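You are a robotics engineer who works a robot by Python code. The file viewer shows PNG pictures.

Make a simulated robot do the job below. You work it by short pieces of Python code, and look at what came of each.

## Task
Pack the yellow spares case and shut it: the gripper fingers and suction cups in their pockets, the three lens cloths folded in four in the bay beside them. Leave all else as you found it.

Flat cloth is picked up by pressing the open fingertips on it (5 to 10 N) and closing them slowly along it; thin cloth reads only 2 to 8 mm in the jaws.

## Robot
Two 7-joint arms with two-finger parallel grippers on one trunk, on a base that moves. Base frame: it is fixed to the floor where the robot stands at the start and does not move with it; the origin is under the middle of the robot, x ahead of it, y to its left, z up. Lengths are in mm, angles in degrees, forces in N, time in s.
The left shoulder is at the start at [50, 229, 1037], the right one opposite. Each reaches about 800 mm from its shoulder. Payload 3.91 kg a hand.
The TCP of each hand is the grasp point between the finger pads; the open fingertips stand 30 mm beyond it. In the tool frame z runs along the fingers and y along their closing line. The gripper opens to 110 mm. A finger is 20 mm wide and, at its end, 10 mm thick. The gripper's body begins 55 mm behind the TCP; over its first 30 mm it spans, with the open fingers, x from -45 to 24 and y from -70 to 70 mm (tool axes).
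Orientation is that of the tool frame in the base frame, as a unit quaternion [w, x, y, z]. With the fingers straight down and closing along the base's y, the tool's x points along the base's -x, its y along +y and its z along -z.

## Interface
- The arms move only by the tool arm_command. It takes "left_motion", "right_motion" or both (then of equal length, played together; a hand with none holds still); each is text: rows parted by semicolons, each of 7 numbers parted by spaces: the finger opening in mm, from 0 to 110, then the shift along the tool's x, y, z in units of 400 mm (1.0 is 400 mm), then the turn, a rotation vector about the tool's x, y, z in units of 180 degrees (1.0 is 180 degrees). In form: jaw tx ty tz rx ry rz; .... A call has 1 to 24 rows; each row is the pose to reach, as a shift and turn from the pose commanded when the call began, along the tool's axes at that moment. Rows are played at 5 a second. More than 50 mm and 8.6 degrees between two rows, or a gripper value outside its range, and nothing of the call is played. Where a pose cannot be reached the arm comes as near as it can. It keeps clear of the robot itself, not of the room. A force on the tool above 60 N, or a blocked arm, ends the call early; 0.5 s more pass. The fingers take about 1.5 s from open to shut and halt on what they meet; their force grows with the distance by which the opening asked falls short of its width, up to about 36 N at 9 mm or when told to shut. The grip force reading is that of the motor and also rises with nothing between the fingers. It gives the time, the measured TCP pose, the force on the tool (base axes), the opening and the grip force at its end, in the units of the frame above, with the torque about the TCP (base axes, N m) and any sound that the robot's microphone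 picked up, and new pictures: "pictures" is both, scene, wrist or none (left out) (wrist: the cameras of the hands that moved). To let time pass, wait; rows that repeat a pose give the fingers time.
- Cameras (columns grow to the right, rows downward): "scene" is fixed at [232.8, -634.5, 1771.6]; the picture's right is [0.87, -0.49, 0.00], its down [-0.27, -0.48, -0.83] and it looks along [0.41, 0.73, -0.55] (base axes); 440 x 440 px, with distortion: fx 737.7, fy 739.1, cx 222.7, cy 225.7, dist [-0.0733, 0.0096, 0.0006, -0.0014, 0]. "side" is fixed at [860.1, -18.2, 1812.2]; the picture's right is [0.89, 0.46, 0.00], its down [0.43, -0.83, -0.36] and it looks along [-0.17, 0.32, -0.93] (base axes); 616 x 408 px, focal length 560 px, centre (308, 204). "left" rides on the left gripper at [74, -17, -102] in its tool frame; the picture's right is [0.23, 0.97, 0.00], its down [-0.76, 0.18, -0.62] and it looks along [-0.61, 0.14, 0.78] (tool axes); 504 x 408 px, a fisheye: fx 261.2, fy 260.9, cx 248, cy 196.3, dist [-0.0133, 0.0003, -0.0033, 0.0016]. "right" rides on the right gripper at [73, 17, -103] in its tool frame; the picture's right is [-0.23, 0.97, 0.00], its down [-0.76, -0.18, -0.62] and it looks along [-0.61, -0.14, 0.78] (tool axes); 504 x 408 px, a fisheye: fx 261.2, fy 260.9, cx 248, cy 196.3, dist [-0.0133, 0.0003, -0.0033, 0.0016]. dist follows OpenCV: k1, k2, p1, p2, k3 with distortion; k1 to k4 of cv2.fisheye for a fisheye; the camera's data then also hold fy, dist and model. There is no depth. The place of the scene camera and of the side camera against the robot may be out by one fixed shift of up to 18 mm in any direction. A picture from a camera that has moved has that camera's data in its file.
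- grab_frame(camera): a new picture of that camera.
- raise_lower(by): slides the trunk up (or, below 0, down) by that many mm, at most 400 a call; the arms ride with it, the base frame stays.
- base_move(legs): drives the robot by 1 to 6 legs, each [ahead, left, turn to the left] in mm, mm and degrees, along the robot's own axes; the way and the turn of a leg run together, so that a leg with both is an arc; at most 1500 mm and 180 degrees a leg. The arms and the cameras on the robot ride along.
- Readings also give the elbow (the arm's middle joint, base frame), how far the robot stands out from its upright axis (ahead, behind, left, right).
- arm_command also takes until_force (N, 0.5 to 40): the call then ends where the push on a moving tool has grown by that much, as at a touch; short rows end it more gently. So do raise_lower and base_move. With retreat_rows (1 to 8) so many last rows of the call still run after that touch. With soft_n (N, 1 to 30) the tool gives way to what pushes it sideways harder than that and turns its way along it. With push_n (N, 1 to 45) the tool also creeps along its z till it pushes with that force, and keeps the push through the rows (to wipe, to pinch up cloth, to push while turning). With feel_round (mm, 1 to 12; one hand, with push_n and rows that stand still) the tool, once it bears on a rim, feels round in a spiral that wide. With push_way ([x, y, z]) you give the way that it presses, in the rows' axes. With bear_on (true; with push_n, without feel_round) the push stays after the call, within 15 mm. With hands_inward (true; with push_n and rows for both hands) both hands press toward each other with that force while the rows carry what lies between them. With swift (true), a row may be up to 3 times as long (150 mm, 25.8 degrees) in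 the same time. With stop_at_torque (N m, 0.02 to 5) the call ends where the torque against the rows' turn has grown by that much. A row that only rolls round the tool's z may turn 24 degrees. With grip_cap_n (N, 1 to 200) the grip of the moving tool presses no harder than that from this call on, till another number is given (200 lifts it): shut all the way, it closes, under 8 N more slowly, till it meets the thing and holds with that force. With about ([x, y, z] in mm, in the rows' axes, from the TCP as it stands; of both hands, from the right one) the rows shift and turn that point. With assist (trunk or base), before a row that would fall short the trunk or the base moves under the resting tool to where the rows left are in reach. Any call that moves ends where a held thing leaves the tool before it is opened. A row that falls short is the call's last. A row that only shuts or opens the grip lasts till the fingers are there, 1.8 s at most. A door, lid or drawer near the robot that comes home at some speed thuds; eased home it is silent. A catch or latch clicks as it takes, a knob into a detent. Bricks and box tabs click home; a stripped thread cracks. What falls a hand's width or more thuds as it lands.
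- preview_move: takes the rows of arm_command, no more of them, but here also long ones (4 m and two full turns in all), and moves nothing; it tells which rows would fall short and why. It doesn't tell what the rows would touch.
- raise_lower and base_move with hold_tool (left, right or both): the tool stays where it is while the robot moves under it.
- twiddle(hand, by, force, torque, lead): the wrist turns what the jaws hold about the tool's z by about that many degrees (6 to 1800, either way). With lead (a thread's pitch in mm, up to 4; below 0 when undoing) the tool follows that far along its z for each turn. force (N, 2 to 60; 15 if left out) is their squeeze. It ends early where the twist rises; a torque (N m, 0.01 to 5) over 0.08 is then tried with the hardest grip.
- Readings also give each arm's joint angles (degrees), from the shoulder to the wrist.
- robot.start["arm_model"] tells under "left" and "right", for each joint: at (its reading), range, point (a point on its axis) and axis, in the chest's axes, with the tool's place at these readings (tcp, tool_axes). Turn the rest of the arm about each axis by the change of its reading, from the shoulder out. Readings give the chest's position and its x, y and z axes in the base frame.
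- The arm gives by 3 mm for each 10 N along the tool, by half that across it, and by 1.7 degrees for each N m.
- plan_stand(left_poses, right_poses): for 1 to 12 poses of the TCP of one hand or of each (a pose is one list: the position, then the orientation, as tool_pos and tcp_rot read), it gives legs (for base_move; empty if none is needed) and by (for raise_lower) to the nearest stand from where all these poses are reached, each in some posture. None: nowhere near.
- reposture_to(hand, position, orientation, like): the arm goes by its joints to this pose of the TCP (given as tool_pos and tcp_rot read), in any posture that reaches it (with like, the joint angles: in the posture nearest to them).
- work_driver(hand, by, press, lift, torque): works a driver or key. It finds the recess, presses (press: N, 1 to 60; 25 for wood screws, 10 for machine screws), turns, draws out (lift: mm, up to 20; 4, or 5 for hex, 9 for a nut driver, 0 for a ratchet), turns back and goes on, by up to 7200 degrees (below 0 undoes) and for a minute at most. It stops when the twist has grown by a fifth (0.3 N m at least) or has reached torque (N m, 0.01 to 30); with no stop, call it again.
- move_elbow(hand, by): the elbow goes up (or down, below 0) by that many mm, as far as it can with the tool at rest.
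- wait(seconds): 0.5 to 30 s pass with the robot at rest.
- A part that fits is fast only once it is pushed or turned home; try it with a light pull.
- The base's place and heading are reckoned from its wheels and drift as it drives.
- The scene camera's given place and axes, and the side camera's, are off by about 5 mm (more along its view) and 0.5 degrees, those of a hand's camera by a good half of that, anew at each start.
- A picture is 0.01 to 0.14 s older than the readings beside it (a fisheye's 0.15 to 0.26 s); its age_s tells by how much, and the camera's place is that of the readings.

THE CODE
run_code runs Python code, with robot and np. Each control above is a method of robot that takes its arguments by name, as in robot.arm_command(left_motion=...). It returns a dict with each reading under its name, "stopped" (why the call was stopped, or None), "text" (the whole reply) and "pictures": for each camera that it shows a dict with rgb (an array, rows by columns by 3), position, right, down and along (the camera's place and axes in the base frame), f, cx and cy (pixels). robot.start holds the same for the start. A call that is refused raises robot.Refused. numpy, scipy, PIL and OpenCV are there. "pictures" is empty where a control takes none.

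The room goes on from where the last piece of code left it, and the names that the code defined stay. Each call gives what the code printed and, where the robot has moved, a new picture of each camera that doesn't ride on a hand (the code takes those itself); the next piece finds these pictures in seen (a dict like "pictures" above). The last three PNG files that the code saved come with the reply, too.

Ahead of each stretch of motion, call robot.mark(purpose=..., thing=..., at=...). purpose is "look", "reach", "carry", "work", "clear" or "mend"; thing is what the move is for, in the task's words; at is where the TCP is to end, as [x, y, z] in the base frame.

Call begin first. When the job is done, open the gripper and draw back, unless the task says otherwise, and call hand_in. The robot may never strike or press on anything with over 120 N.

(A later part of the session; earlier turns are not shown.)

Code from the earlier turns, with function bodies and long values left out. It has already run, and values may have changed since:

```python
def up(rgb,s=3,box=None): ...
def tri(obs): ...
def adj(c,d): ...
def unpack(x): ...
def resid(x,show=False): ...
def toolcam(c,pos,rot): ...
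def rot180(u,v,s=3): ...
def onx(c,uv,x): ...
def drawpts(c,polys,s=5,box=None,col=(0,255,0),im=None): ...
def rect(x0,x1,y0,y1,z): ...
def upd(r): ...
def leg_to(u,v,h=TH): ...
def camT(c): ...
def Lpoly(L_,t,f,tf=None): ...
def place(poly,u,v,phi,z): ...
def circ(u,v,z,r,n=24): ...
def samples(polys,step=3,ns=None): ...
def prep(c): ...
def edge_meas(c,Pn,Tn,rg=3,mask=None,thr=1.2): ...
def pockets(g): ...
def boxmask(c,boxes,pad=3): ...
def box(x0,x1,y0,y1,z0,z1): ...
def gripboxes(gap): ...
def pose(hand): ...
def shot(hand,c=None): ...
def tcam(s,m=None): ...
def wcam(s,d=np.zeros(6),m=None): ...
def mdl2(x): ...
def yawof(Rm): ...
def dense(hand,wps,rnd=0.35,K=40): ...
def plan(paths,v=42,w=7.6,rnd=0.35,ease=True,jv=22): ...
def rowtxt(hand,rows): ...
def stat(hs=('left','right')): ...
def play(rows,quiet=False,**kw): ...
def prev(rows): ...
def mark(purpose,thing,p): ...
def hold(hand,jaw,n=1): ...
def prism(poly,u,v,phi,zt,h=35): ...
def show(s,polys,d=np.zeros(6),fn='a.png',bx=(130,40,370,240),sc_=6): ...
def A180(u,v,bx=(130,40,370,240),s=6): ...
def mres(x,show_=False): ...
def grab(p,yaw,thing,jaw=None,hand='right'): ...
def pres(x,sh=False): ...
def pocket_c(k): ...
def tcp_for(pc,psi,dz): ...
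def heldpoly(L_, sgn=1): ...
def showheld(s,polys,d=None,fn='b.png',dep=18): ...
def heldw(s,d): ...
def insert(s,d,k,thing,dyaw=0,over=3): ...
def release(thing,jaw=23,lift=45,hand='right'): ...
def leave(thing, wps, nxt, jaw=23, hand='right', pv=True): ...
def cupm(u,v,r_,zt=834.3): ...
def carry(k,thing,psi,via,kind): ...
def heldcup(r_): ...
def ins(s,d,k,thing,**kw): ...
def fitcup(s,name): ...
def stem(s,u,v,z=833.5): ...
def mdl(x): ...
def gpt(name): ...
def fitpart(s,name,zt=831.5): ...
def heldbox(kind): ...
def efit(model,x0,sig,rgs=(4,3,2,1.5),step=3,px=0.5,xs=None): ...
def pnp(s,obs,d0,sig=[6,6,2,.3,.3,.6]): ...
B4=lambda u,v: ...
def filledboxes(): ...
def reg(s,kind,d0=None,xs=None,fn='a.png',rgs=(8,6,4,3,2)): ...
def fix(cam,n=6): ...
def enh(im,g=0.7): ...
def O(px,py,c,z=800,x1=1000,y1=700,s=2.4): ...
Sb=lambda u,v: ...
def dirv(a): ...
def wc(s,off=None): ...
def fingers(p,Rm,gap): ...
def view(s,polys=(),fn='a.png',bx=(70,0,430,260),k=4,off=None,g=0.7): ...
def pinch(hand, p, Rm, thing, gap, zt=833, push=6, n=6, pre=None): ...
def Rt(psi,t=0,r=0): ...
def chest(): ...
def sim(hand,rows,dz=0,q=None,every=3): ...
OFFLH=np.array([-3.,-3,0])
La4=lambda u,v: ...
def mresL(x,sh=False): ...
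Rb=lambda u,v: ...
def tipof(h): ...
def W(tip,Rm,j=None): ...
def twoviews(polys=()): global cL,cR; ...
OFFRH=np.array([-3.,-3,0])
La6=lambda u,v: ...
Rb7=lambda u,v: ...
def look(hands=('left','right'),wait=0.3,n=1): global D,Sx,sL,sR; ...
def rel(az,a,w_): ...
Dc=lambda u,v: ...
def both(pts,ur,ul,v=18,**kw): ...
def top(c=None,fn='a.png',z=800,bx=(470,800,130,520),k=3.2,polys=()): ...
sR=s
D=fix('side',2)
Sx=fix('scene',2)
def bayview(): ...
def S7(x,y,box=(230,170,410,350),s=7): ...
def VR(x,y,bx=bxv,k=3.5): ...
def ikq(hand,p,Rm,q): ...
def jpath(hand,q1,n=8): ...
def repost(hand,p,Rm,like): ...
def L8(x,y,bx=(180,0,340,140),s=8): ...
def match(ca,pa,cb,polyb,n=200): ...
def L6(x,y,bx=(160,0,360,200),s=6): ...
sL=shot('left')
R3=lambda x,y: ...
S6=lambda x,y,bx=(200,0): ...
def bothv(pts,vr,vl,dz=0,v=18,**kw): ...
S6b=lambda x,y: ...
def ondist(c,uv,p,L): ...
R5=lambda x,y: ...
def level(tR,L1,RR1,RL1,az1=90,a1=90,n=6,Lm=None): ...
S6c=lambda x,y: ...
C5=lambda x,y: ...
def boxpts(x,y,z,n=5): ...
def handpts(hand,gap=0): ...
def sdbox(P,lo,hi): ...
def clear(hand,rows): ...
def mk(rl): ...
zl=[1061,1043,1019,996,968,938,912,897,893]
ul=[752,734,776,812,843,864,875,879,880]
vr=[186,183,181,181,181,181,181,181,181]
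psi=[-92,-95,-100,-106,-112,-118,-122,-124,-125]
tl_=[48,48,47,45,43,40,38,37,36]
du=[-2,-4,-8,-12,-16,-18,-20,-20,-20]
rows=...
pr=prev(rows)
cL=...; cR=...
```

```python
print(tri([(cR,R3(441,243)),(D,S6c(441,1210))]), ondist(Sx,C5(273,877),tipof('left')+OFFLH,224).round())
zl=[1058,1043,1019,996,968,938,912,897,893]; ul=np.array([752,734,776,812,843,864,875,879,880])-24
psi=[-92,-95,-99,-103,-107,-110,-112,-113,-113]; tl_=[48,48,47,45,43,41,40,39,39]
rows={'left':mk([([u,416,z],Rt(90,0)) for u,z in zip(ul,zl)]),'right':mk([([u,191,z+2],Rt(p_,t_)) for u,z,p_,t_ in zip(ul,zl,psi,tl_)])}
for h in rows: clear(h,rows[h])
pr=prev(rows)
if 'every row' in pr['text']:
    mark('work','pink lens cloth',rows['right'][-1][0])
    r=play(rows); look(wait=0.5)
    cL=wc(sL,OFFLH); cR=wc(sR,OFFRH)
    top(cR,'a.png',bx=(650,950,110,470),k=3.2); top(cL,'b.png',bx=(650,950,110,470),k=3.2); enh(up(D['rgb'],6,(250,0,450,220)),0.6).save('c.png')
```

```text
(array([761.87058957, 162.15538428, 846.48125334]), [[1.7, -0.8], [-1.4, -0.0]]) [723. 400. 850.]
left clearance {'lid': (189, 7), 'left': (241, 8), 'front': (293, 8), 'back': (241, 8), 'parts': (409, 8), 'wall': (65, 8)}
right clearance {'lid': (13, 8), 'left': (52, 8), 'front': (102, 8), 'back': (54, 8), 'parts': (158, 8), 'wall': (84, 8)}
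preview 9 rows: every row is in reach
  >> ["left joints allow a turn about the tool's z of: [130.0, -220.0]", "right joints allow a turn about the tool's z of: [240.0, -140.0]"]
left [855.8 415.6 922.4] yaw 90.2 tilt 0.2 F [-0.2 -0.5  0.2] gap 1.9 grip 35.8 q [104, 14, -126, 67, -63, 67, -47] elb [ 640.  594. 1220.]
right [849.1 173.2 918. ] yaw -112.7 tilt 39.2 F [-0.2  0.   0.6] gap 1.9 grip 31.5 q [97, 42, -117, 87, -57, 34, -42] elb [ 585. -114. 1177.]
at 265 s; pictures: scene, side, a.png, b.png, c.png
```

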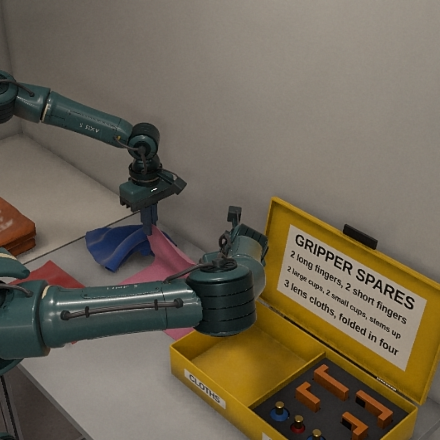

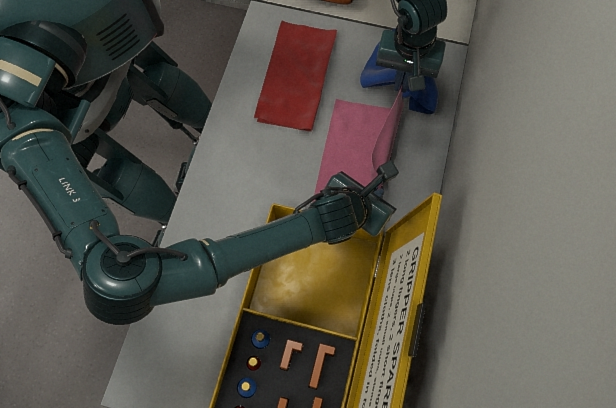

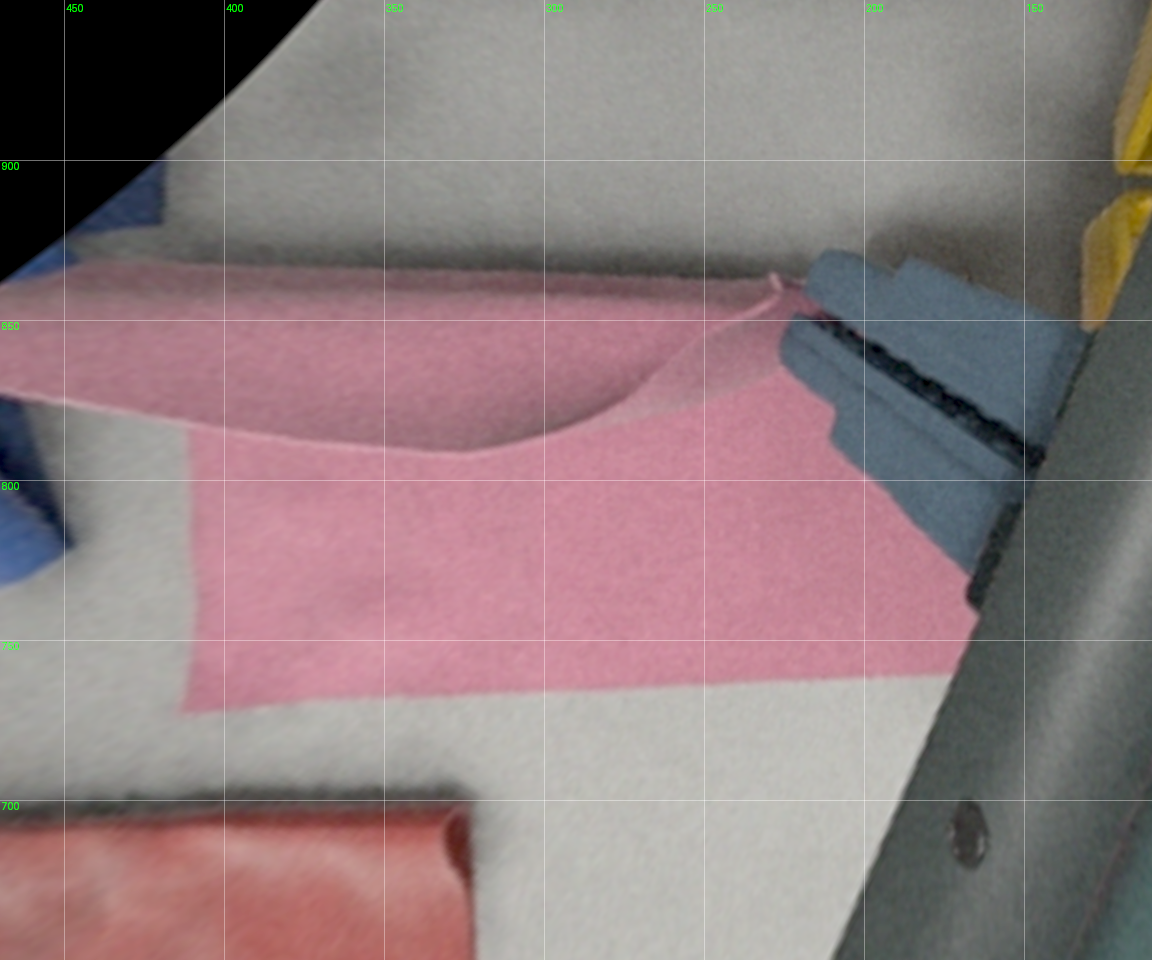

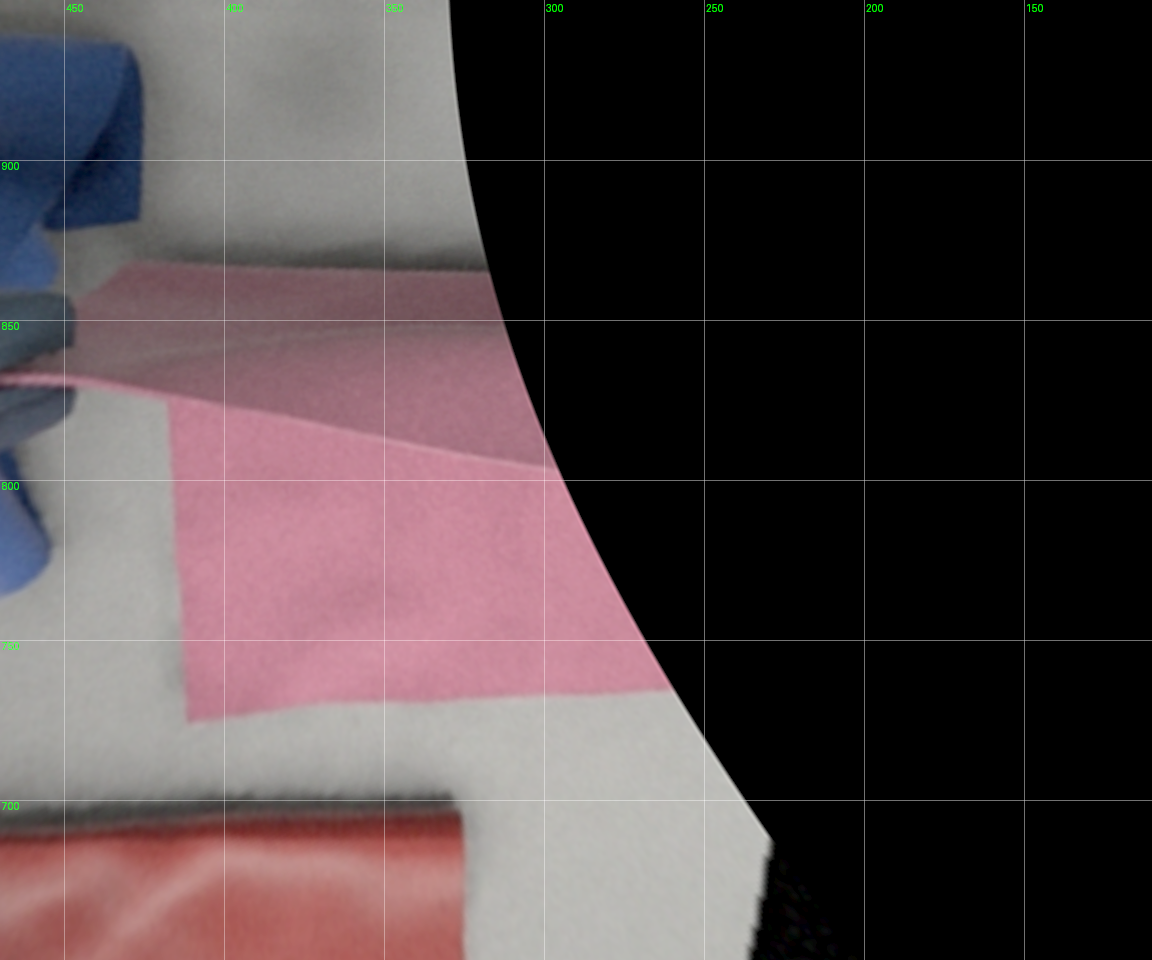

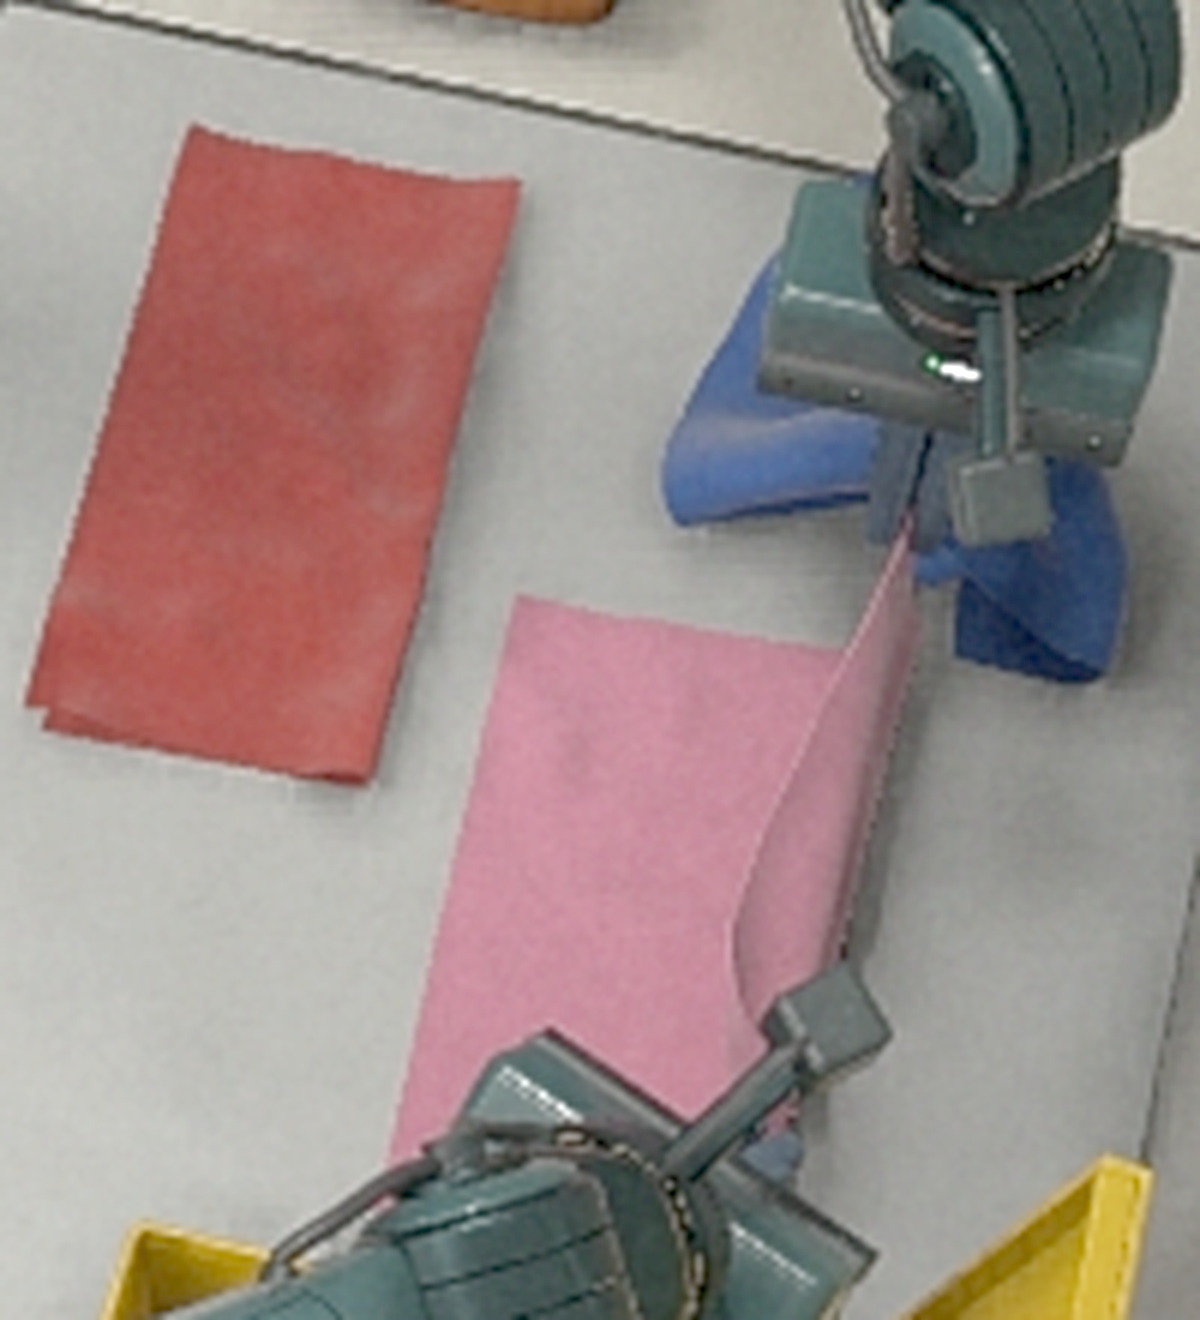

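```python
wr=[W([818,184,888],Rt(-88,32)),W([784,177,857],Rt(-62,24)),W([767,174,826],Rt(-42,16)),W([764,173,809],Rt(-35,13))]
wl=[W([a,b,z],Rt(90,0)) for a,b,z in [(820,409,888),(782,402,857),(762,400,826),(760,399.5,809)]]
rows=plan({'right':wr,'left':wl},v=18,w=7.5); pr=prev(rows); clear('right',rows['right'])
if 'every row' in pr['text']:
    mark('work','pink lens cloth',rows['right'][-1][0])
    r=play(rows); look(wait=0.3)
    cL=wc(sL,OFFLH); cR=wc(sR,OFFRH)
    view(sR,fn='a.png',off=OFFRH,bx=(60,0,440,300),k=3); view(sL,fn='b.png',off=OFFLH,bx=(60,0,440,300),k=3); enh(up(D['rgb'],6,(250,20,450,240)),0.6).save('c.png')
```

```text
preview 13 rows: every row is in reach
right clearance {'lid': (15, 0), 'left': (16, 12), 'front': (49, 12), 'back': (49, 8), 'parts': (148, 10), 'wall': (85, 0)}
  >> ["left joints allow a turn about the tool's z of: [140.0, -200.0]", "right joints allow a turn about the tool's z of: [280.0, -70.0]"]
right [769.3 169.5 838.3] yaw -34.9 tilt 13.0 F [-0.2  0.2  0. ] gap 1.9 grip 31.4 q [91, 28, -118, 82, -70, 65, -100] elb [ 623.  -52. 1157.]
left [760.4 399.6 839.5] yaw 89.8 tilt 0.1 F [ 0.1 -0.2  1.9] gap 1.9 grip 36.0 q [99, 19, -127, 90, -80, 56, -25] elb [ 637.  620. 1193.]
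at 268 s; pictures: scene, side, a.png, b.png, c.png
```

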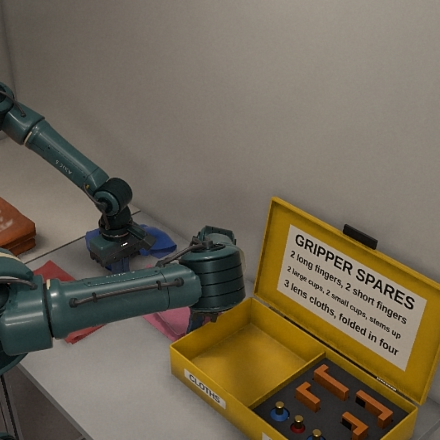

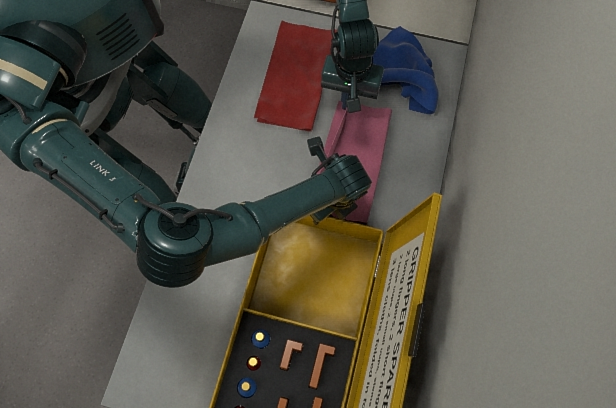

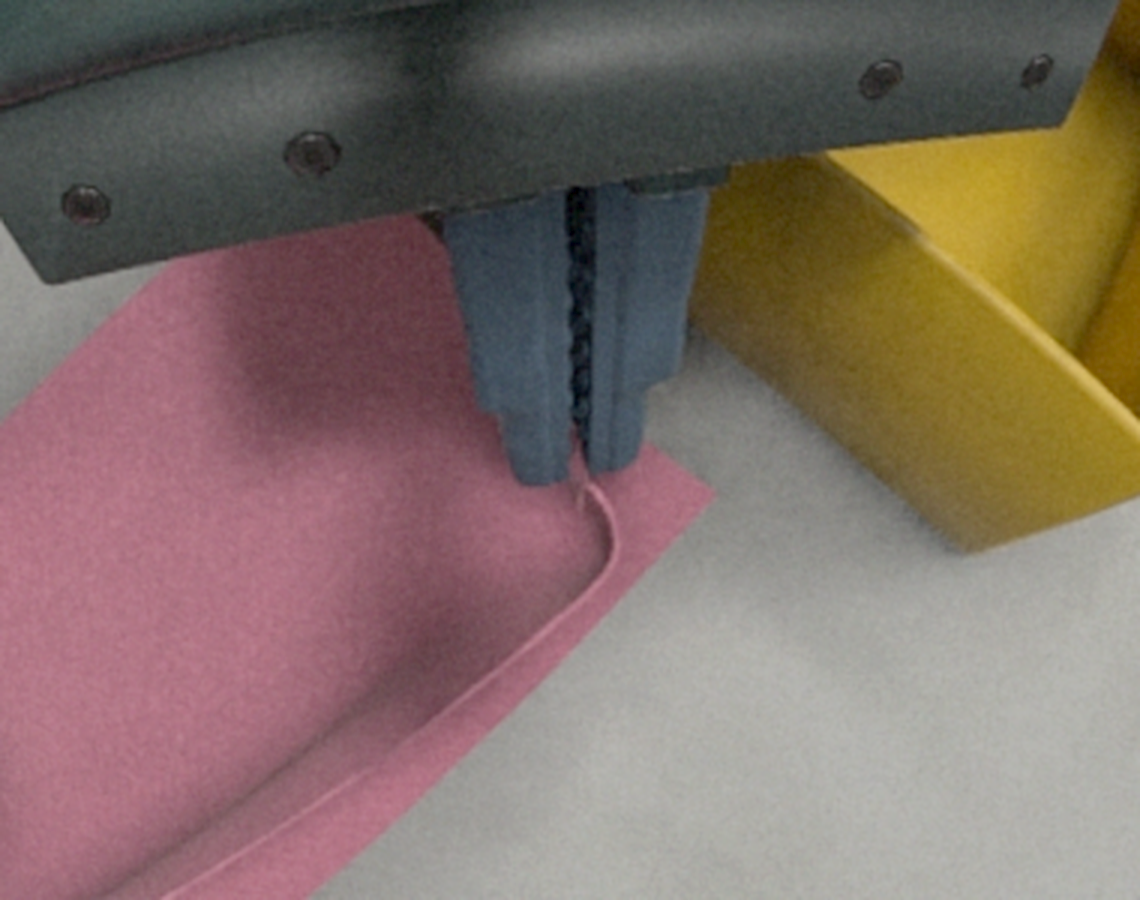

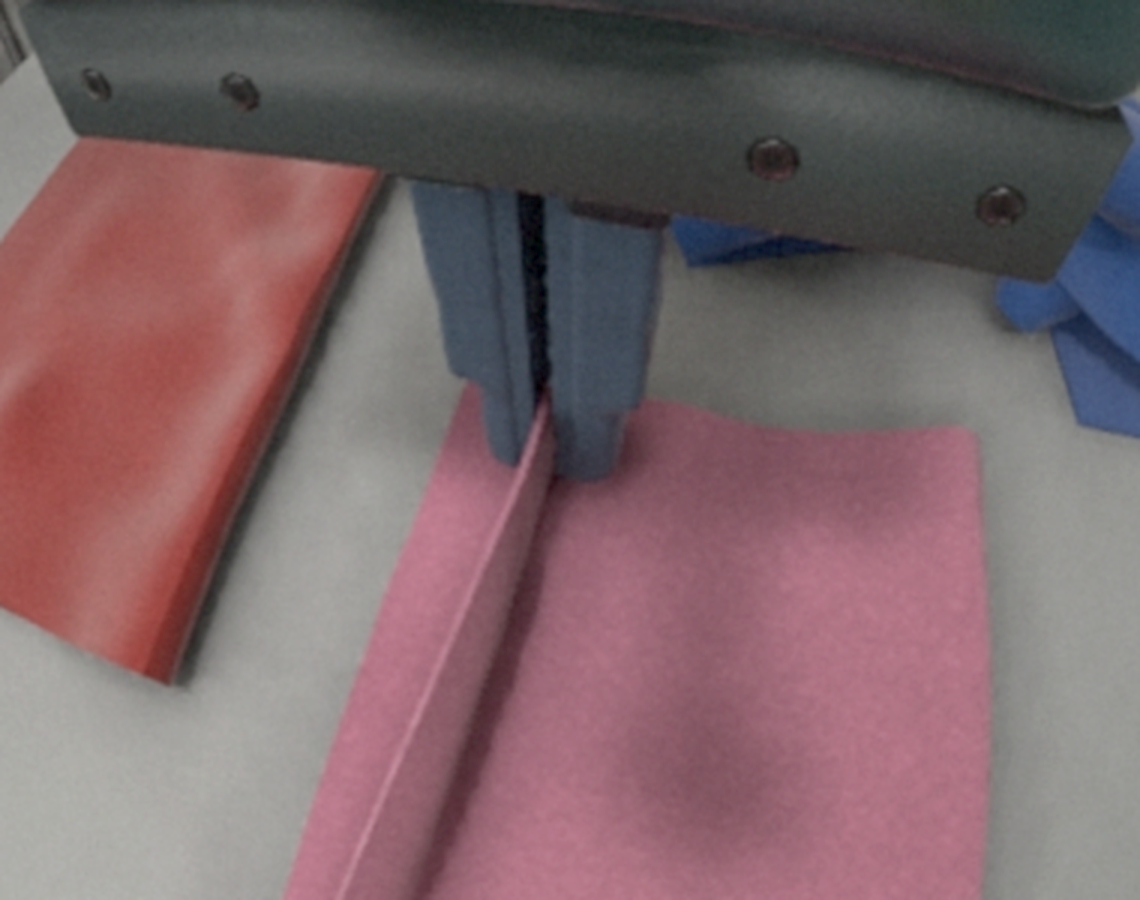

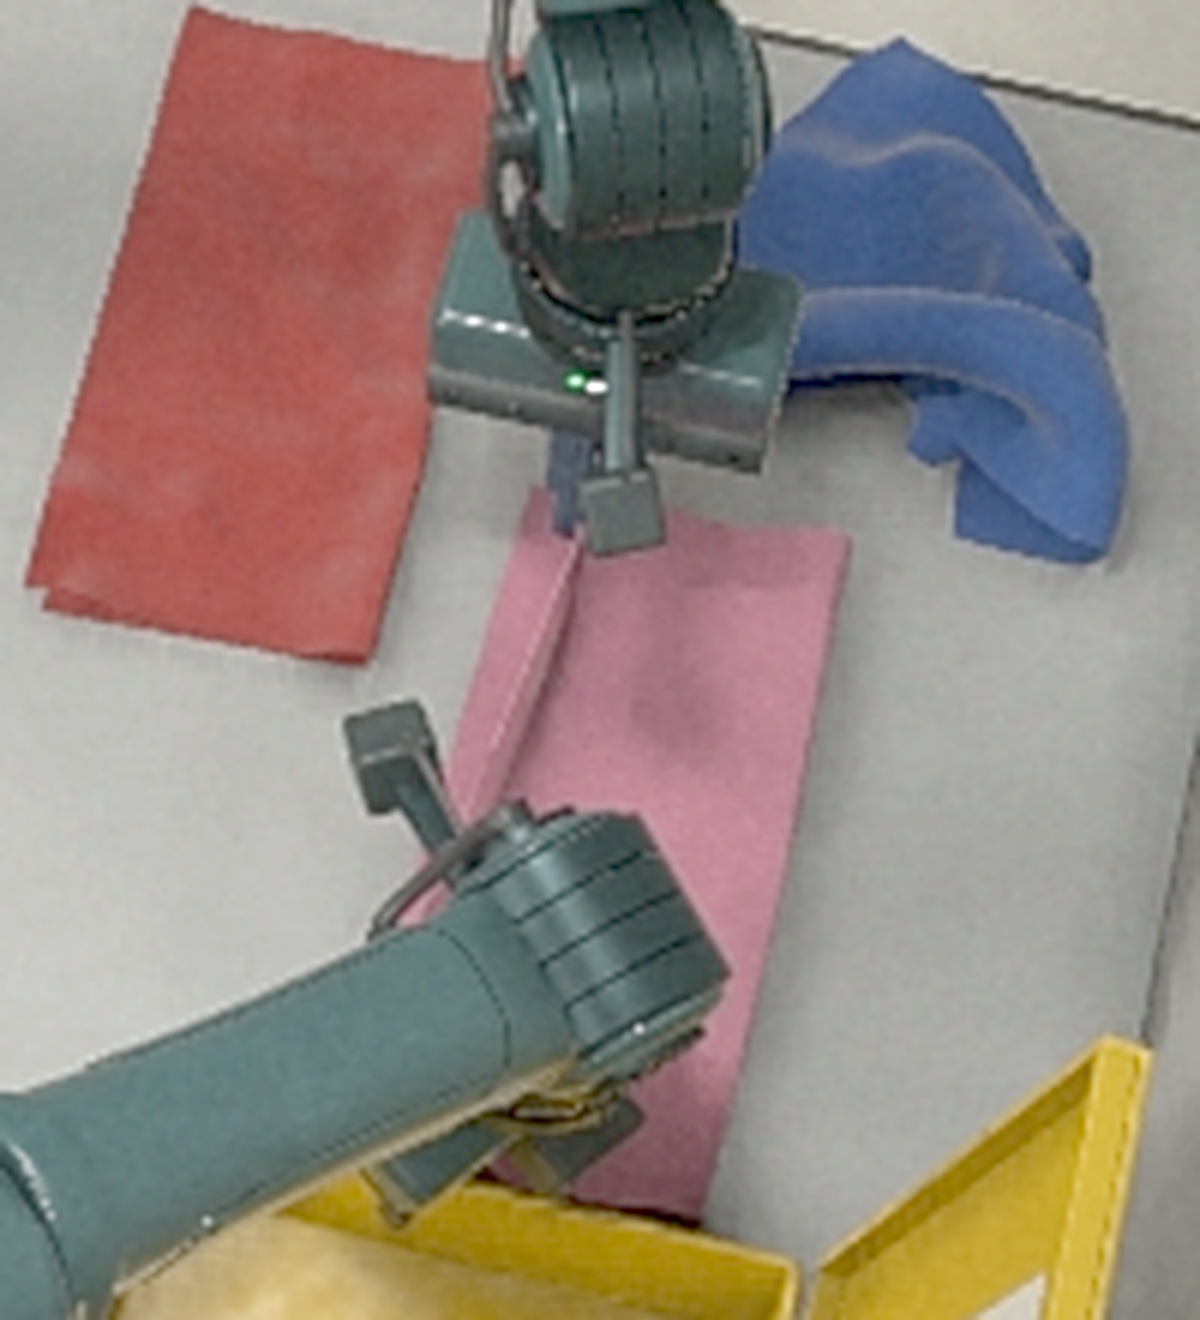

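```python
mark('clear','pink lens cloth',[764,173,880])
pR,RR0=pose('right'); pL,RL0=pose('left')
rows0={'right':[(pR,RR0,10),(pR,RR0,20),(pR+[0,0,3],RR0,20)],'left':[(pL,RL0,10),(pL,RL0,20),(pL+[0,0,3],RL0,20)]}
r=play(rows0,quiet=True)
mark('reach','pink lens cloth',[800,172,900])
rows=plan({'right':[W([765,174,846],Rt(-30,10),20),W([800,172,870],0,36)],
           'left':[W([758,400,860],Rt(90,0),20),W([815,600,905],62,34)]},v=34,w=7)
pr=prev(rows); clear('right',rows['right'])
if 'every row' in pr['text']:
    r=play(rows); look(wait=0.3)
    cL=wc(sL,OFFLH); cR=wc(sR,OFFRH)
    top(D,'a.png',bx=(540,940,120,640),k=2.4); top(cR,'b.png',bx=(700,900,100,300),k=5); top(cL,'c.png',bx=(720,960,480,720),k=4)
```

```text
>> ["left joints allow a turn about the tool's z of: [140.0, -200.0]", "right joints allow a turn about the tool's z of: [280.0, -70.0]"]
preview 9 rows: every row is in reach
right clearance {'lid': (61, 8), 'left': (9, 8), 'front': (60, 0), 'back': (66, 0), 'parts': (153, 0), 'wall': (126, 0)}
  >> ["left joints allow a turn about the tool's z of: [90.0, -260.0]", "right joints allow a turn about the tool's z of: [300.0, -40.0]"]
right [800.3 171.6 899.8] yaw -0.3 tilt 0.2 F [-0.2  0.3 -0.2] gap 35.0 grip 0.0 q [100, 27, -117, 86, -79, 68, -125] elb [ 623.  -46. 1198.]
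left [814.  600.6 935.2] yaw 62.1 tilt 0.3 F [-0.3 -0.3  0.1] gap 33.8 grip 0.0 q [108, 44, -124, 85, -74, 70, -84] elb [ 565.  742. 1220.]
at 272 s; pictures: scene, side, a.png, b.png, c.png
```

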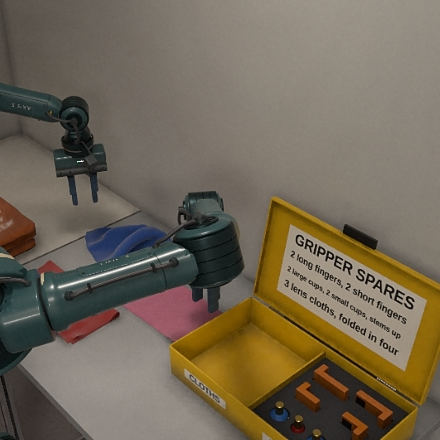

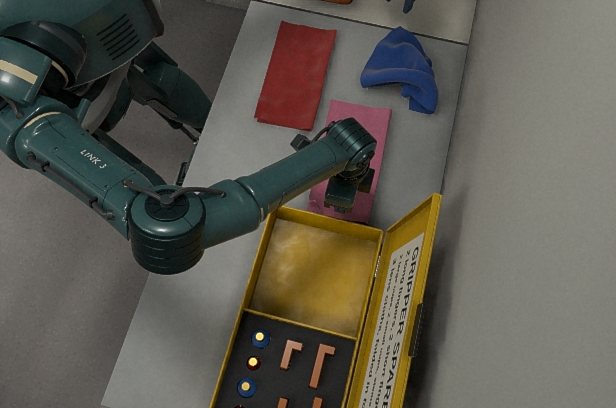

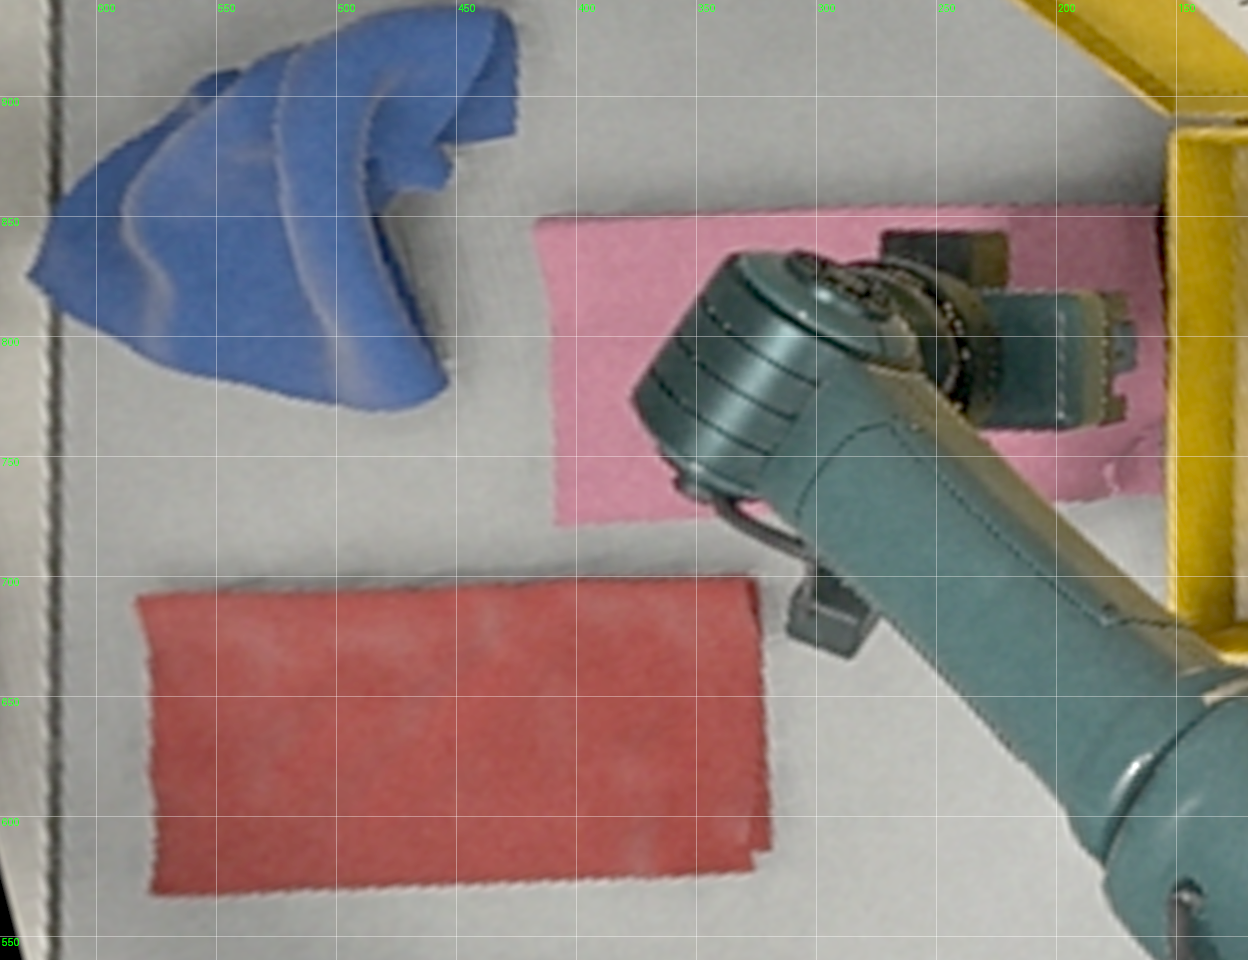

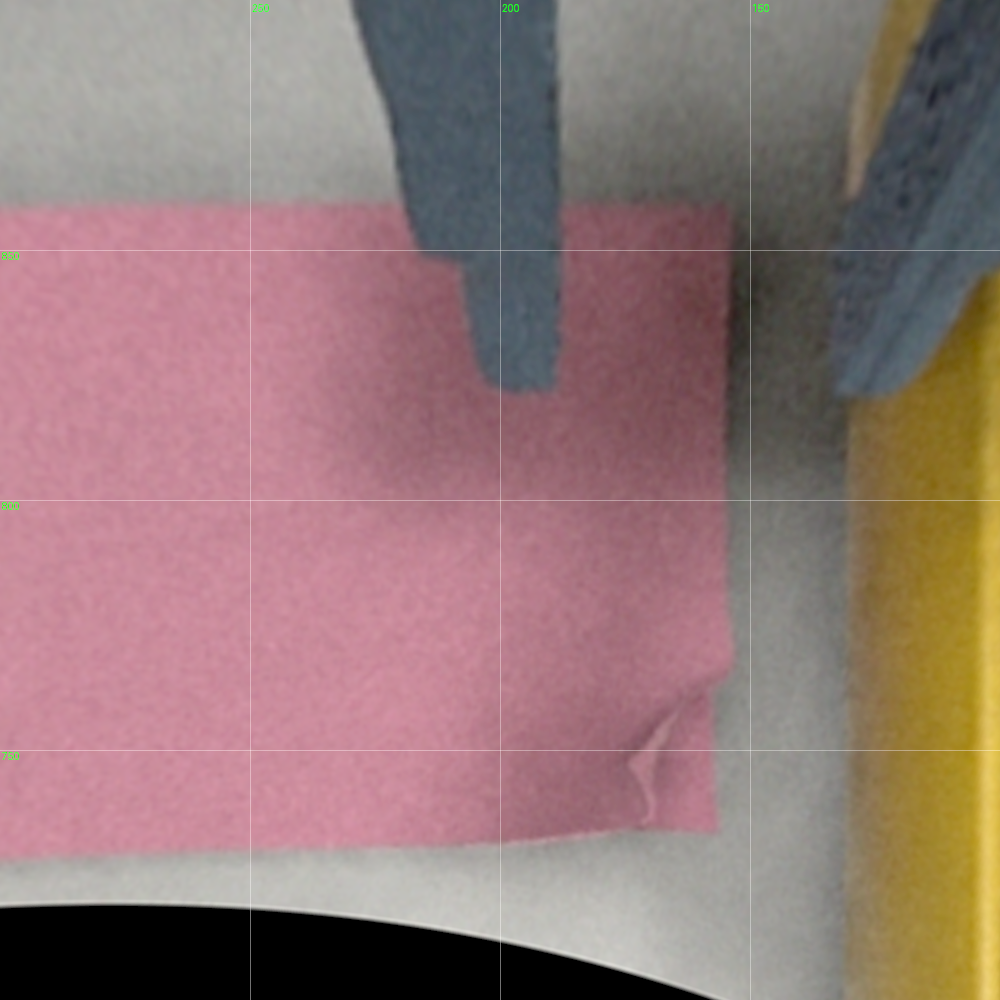

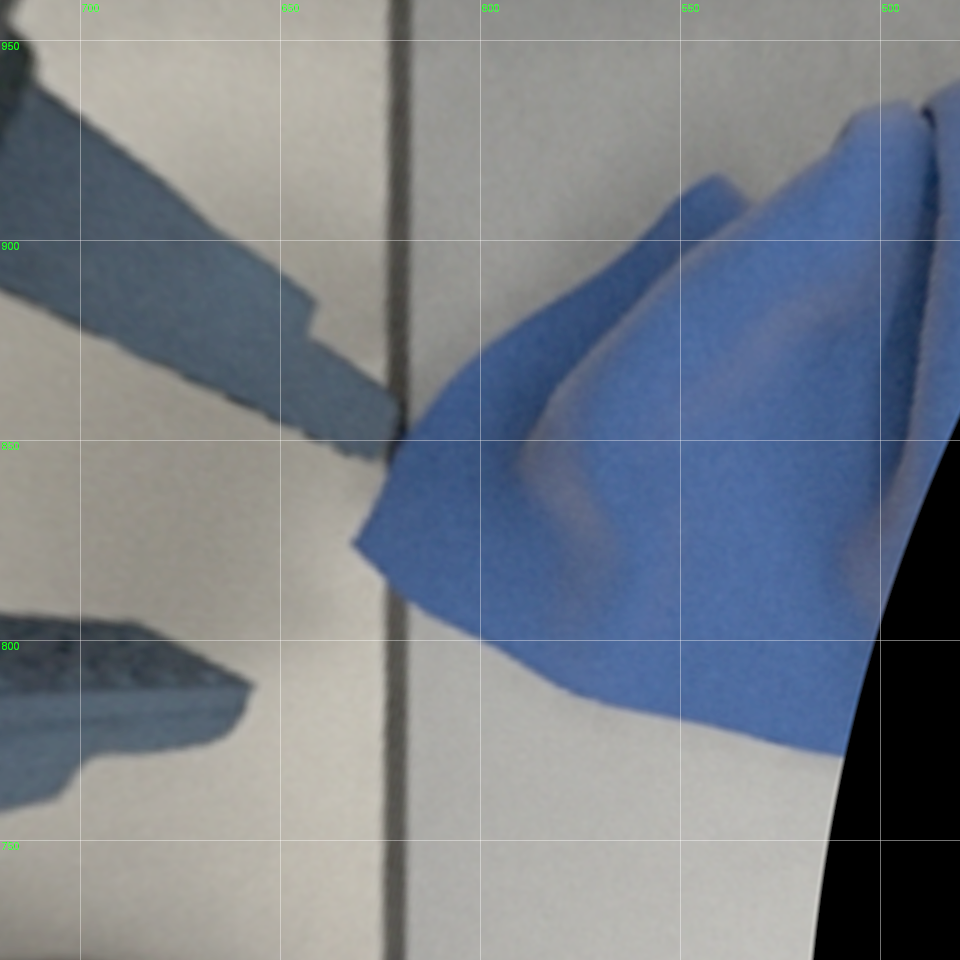

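```python
s=pinch('right',[798,171],Rt(0,0,-2),'pink lens cloth',36,zt=834,push=8,n=6)
view(s,fn='b.png',off=OFFRH,bx=(110,0,390,220),k=4.5)
```

```text
>> ["right joints allow a turn about the tool's z of: [300.0, -40.0]"]
  >> ["right joints allow a turn about the tool's z of: [300.0, -40.0]"]
right [798.1 171.8 829.8] yaw 0.3 tilt 2.5 F [-0.2  1.7  7.7] gap 7.2 grip 7.1 q [91, 26, -118, 82, -83, 61, -127] elb [ 627.  -43. 1155.]
at 281 s; pictures: scene, side, b.png
```

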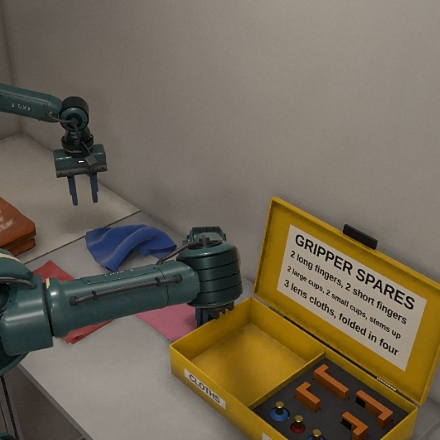

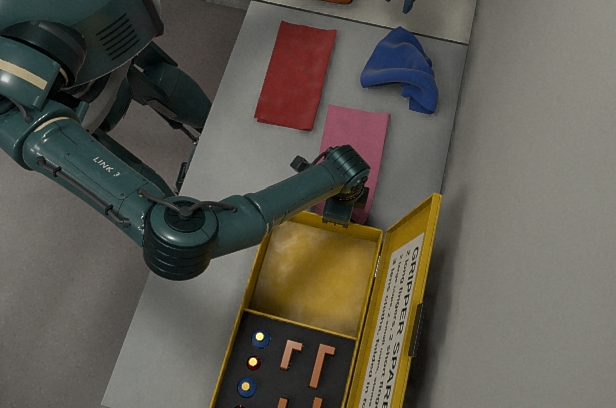

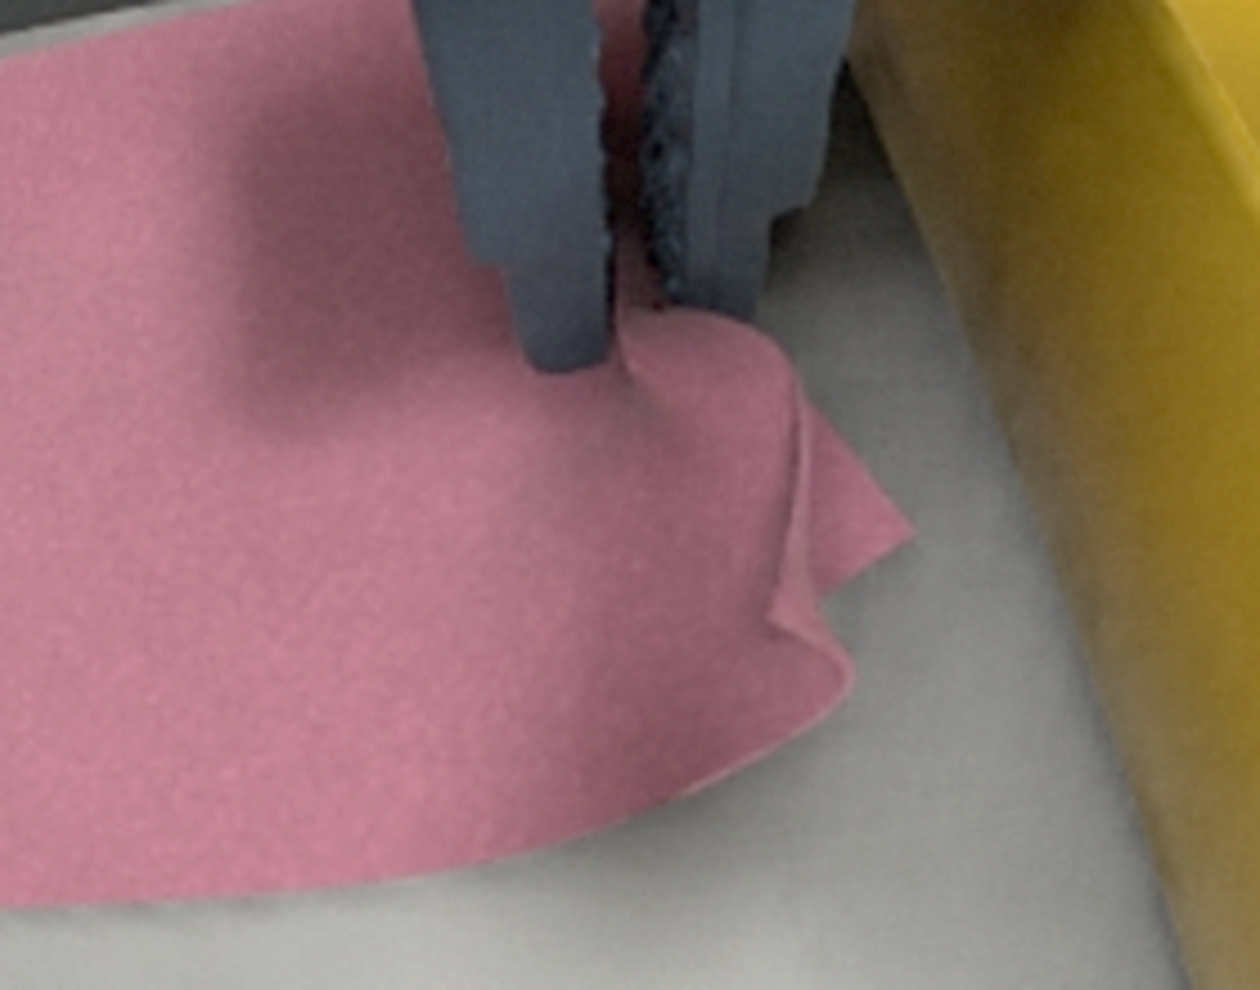

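```python
mark('carry','pink lens cloth',[796,168,905])
r=play(plan({'right':[W([797,171,820],0),W([795,166,875],0)]},v=25))
look(wait=0.3); view(sR,fn='b.png',off=OFFRH,bx=(70,0,430,260),k=3.5); enh(up(Sx['rgb'],7,(100,240,270,390)),0.55).save('c.png'); enh(up(D['rgb'],6,(250,60,450,260)),0.6).save('a.png')
```

```text
>> ["right joints allow a turn about the tool's z of: [300.0, -40.0]"]
right [794.3 164.7 900.6] yaw -0.3 tilt 0.1 F [-0.1  0.3 -0.4] gap 3.1 grip 36.2 q [99, 29, -116, 88, -80, 69, -124] elb [ 619.  -57. 1195.]
at 283 s; pictures: scene, side, b.png, c.png, a.png
```

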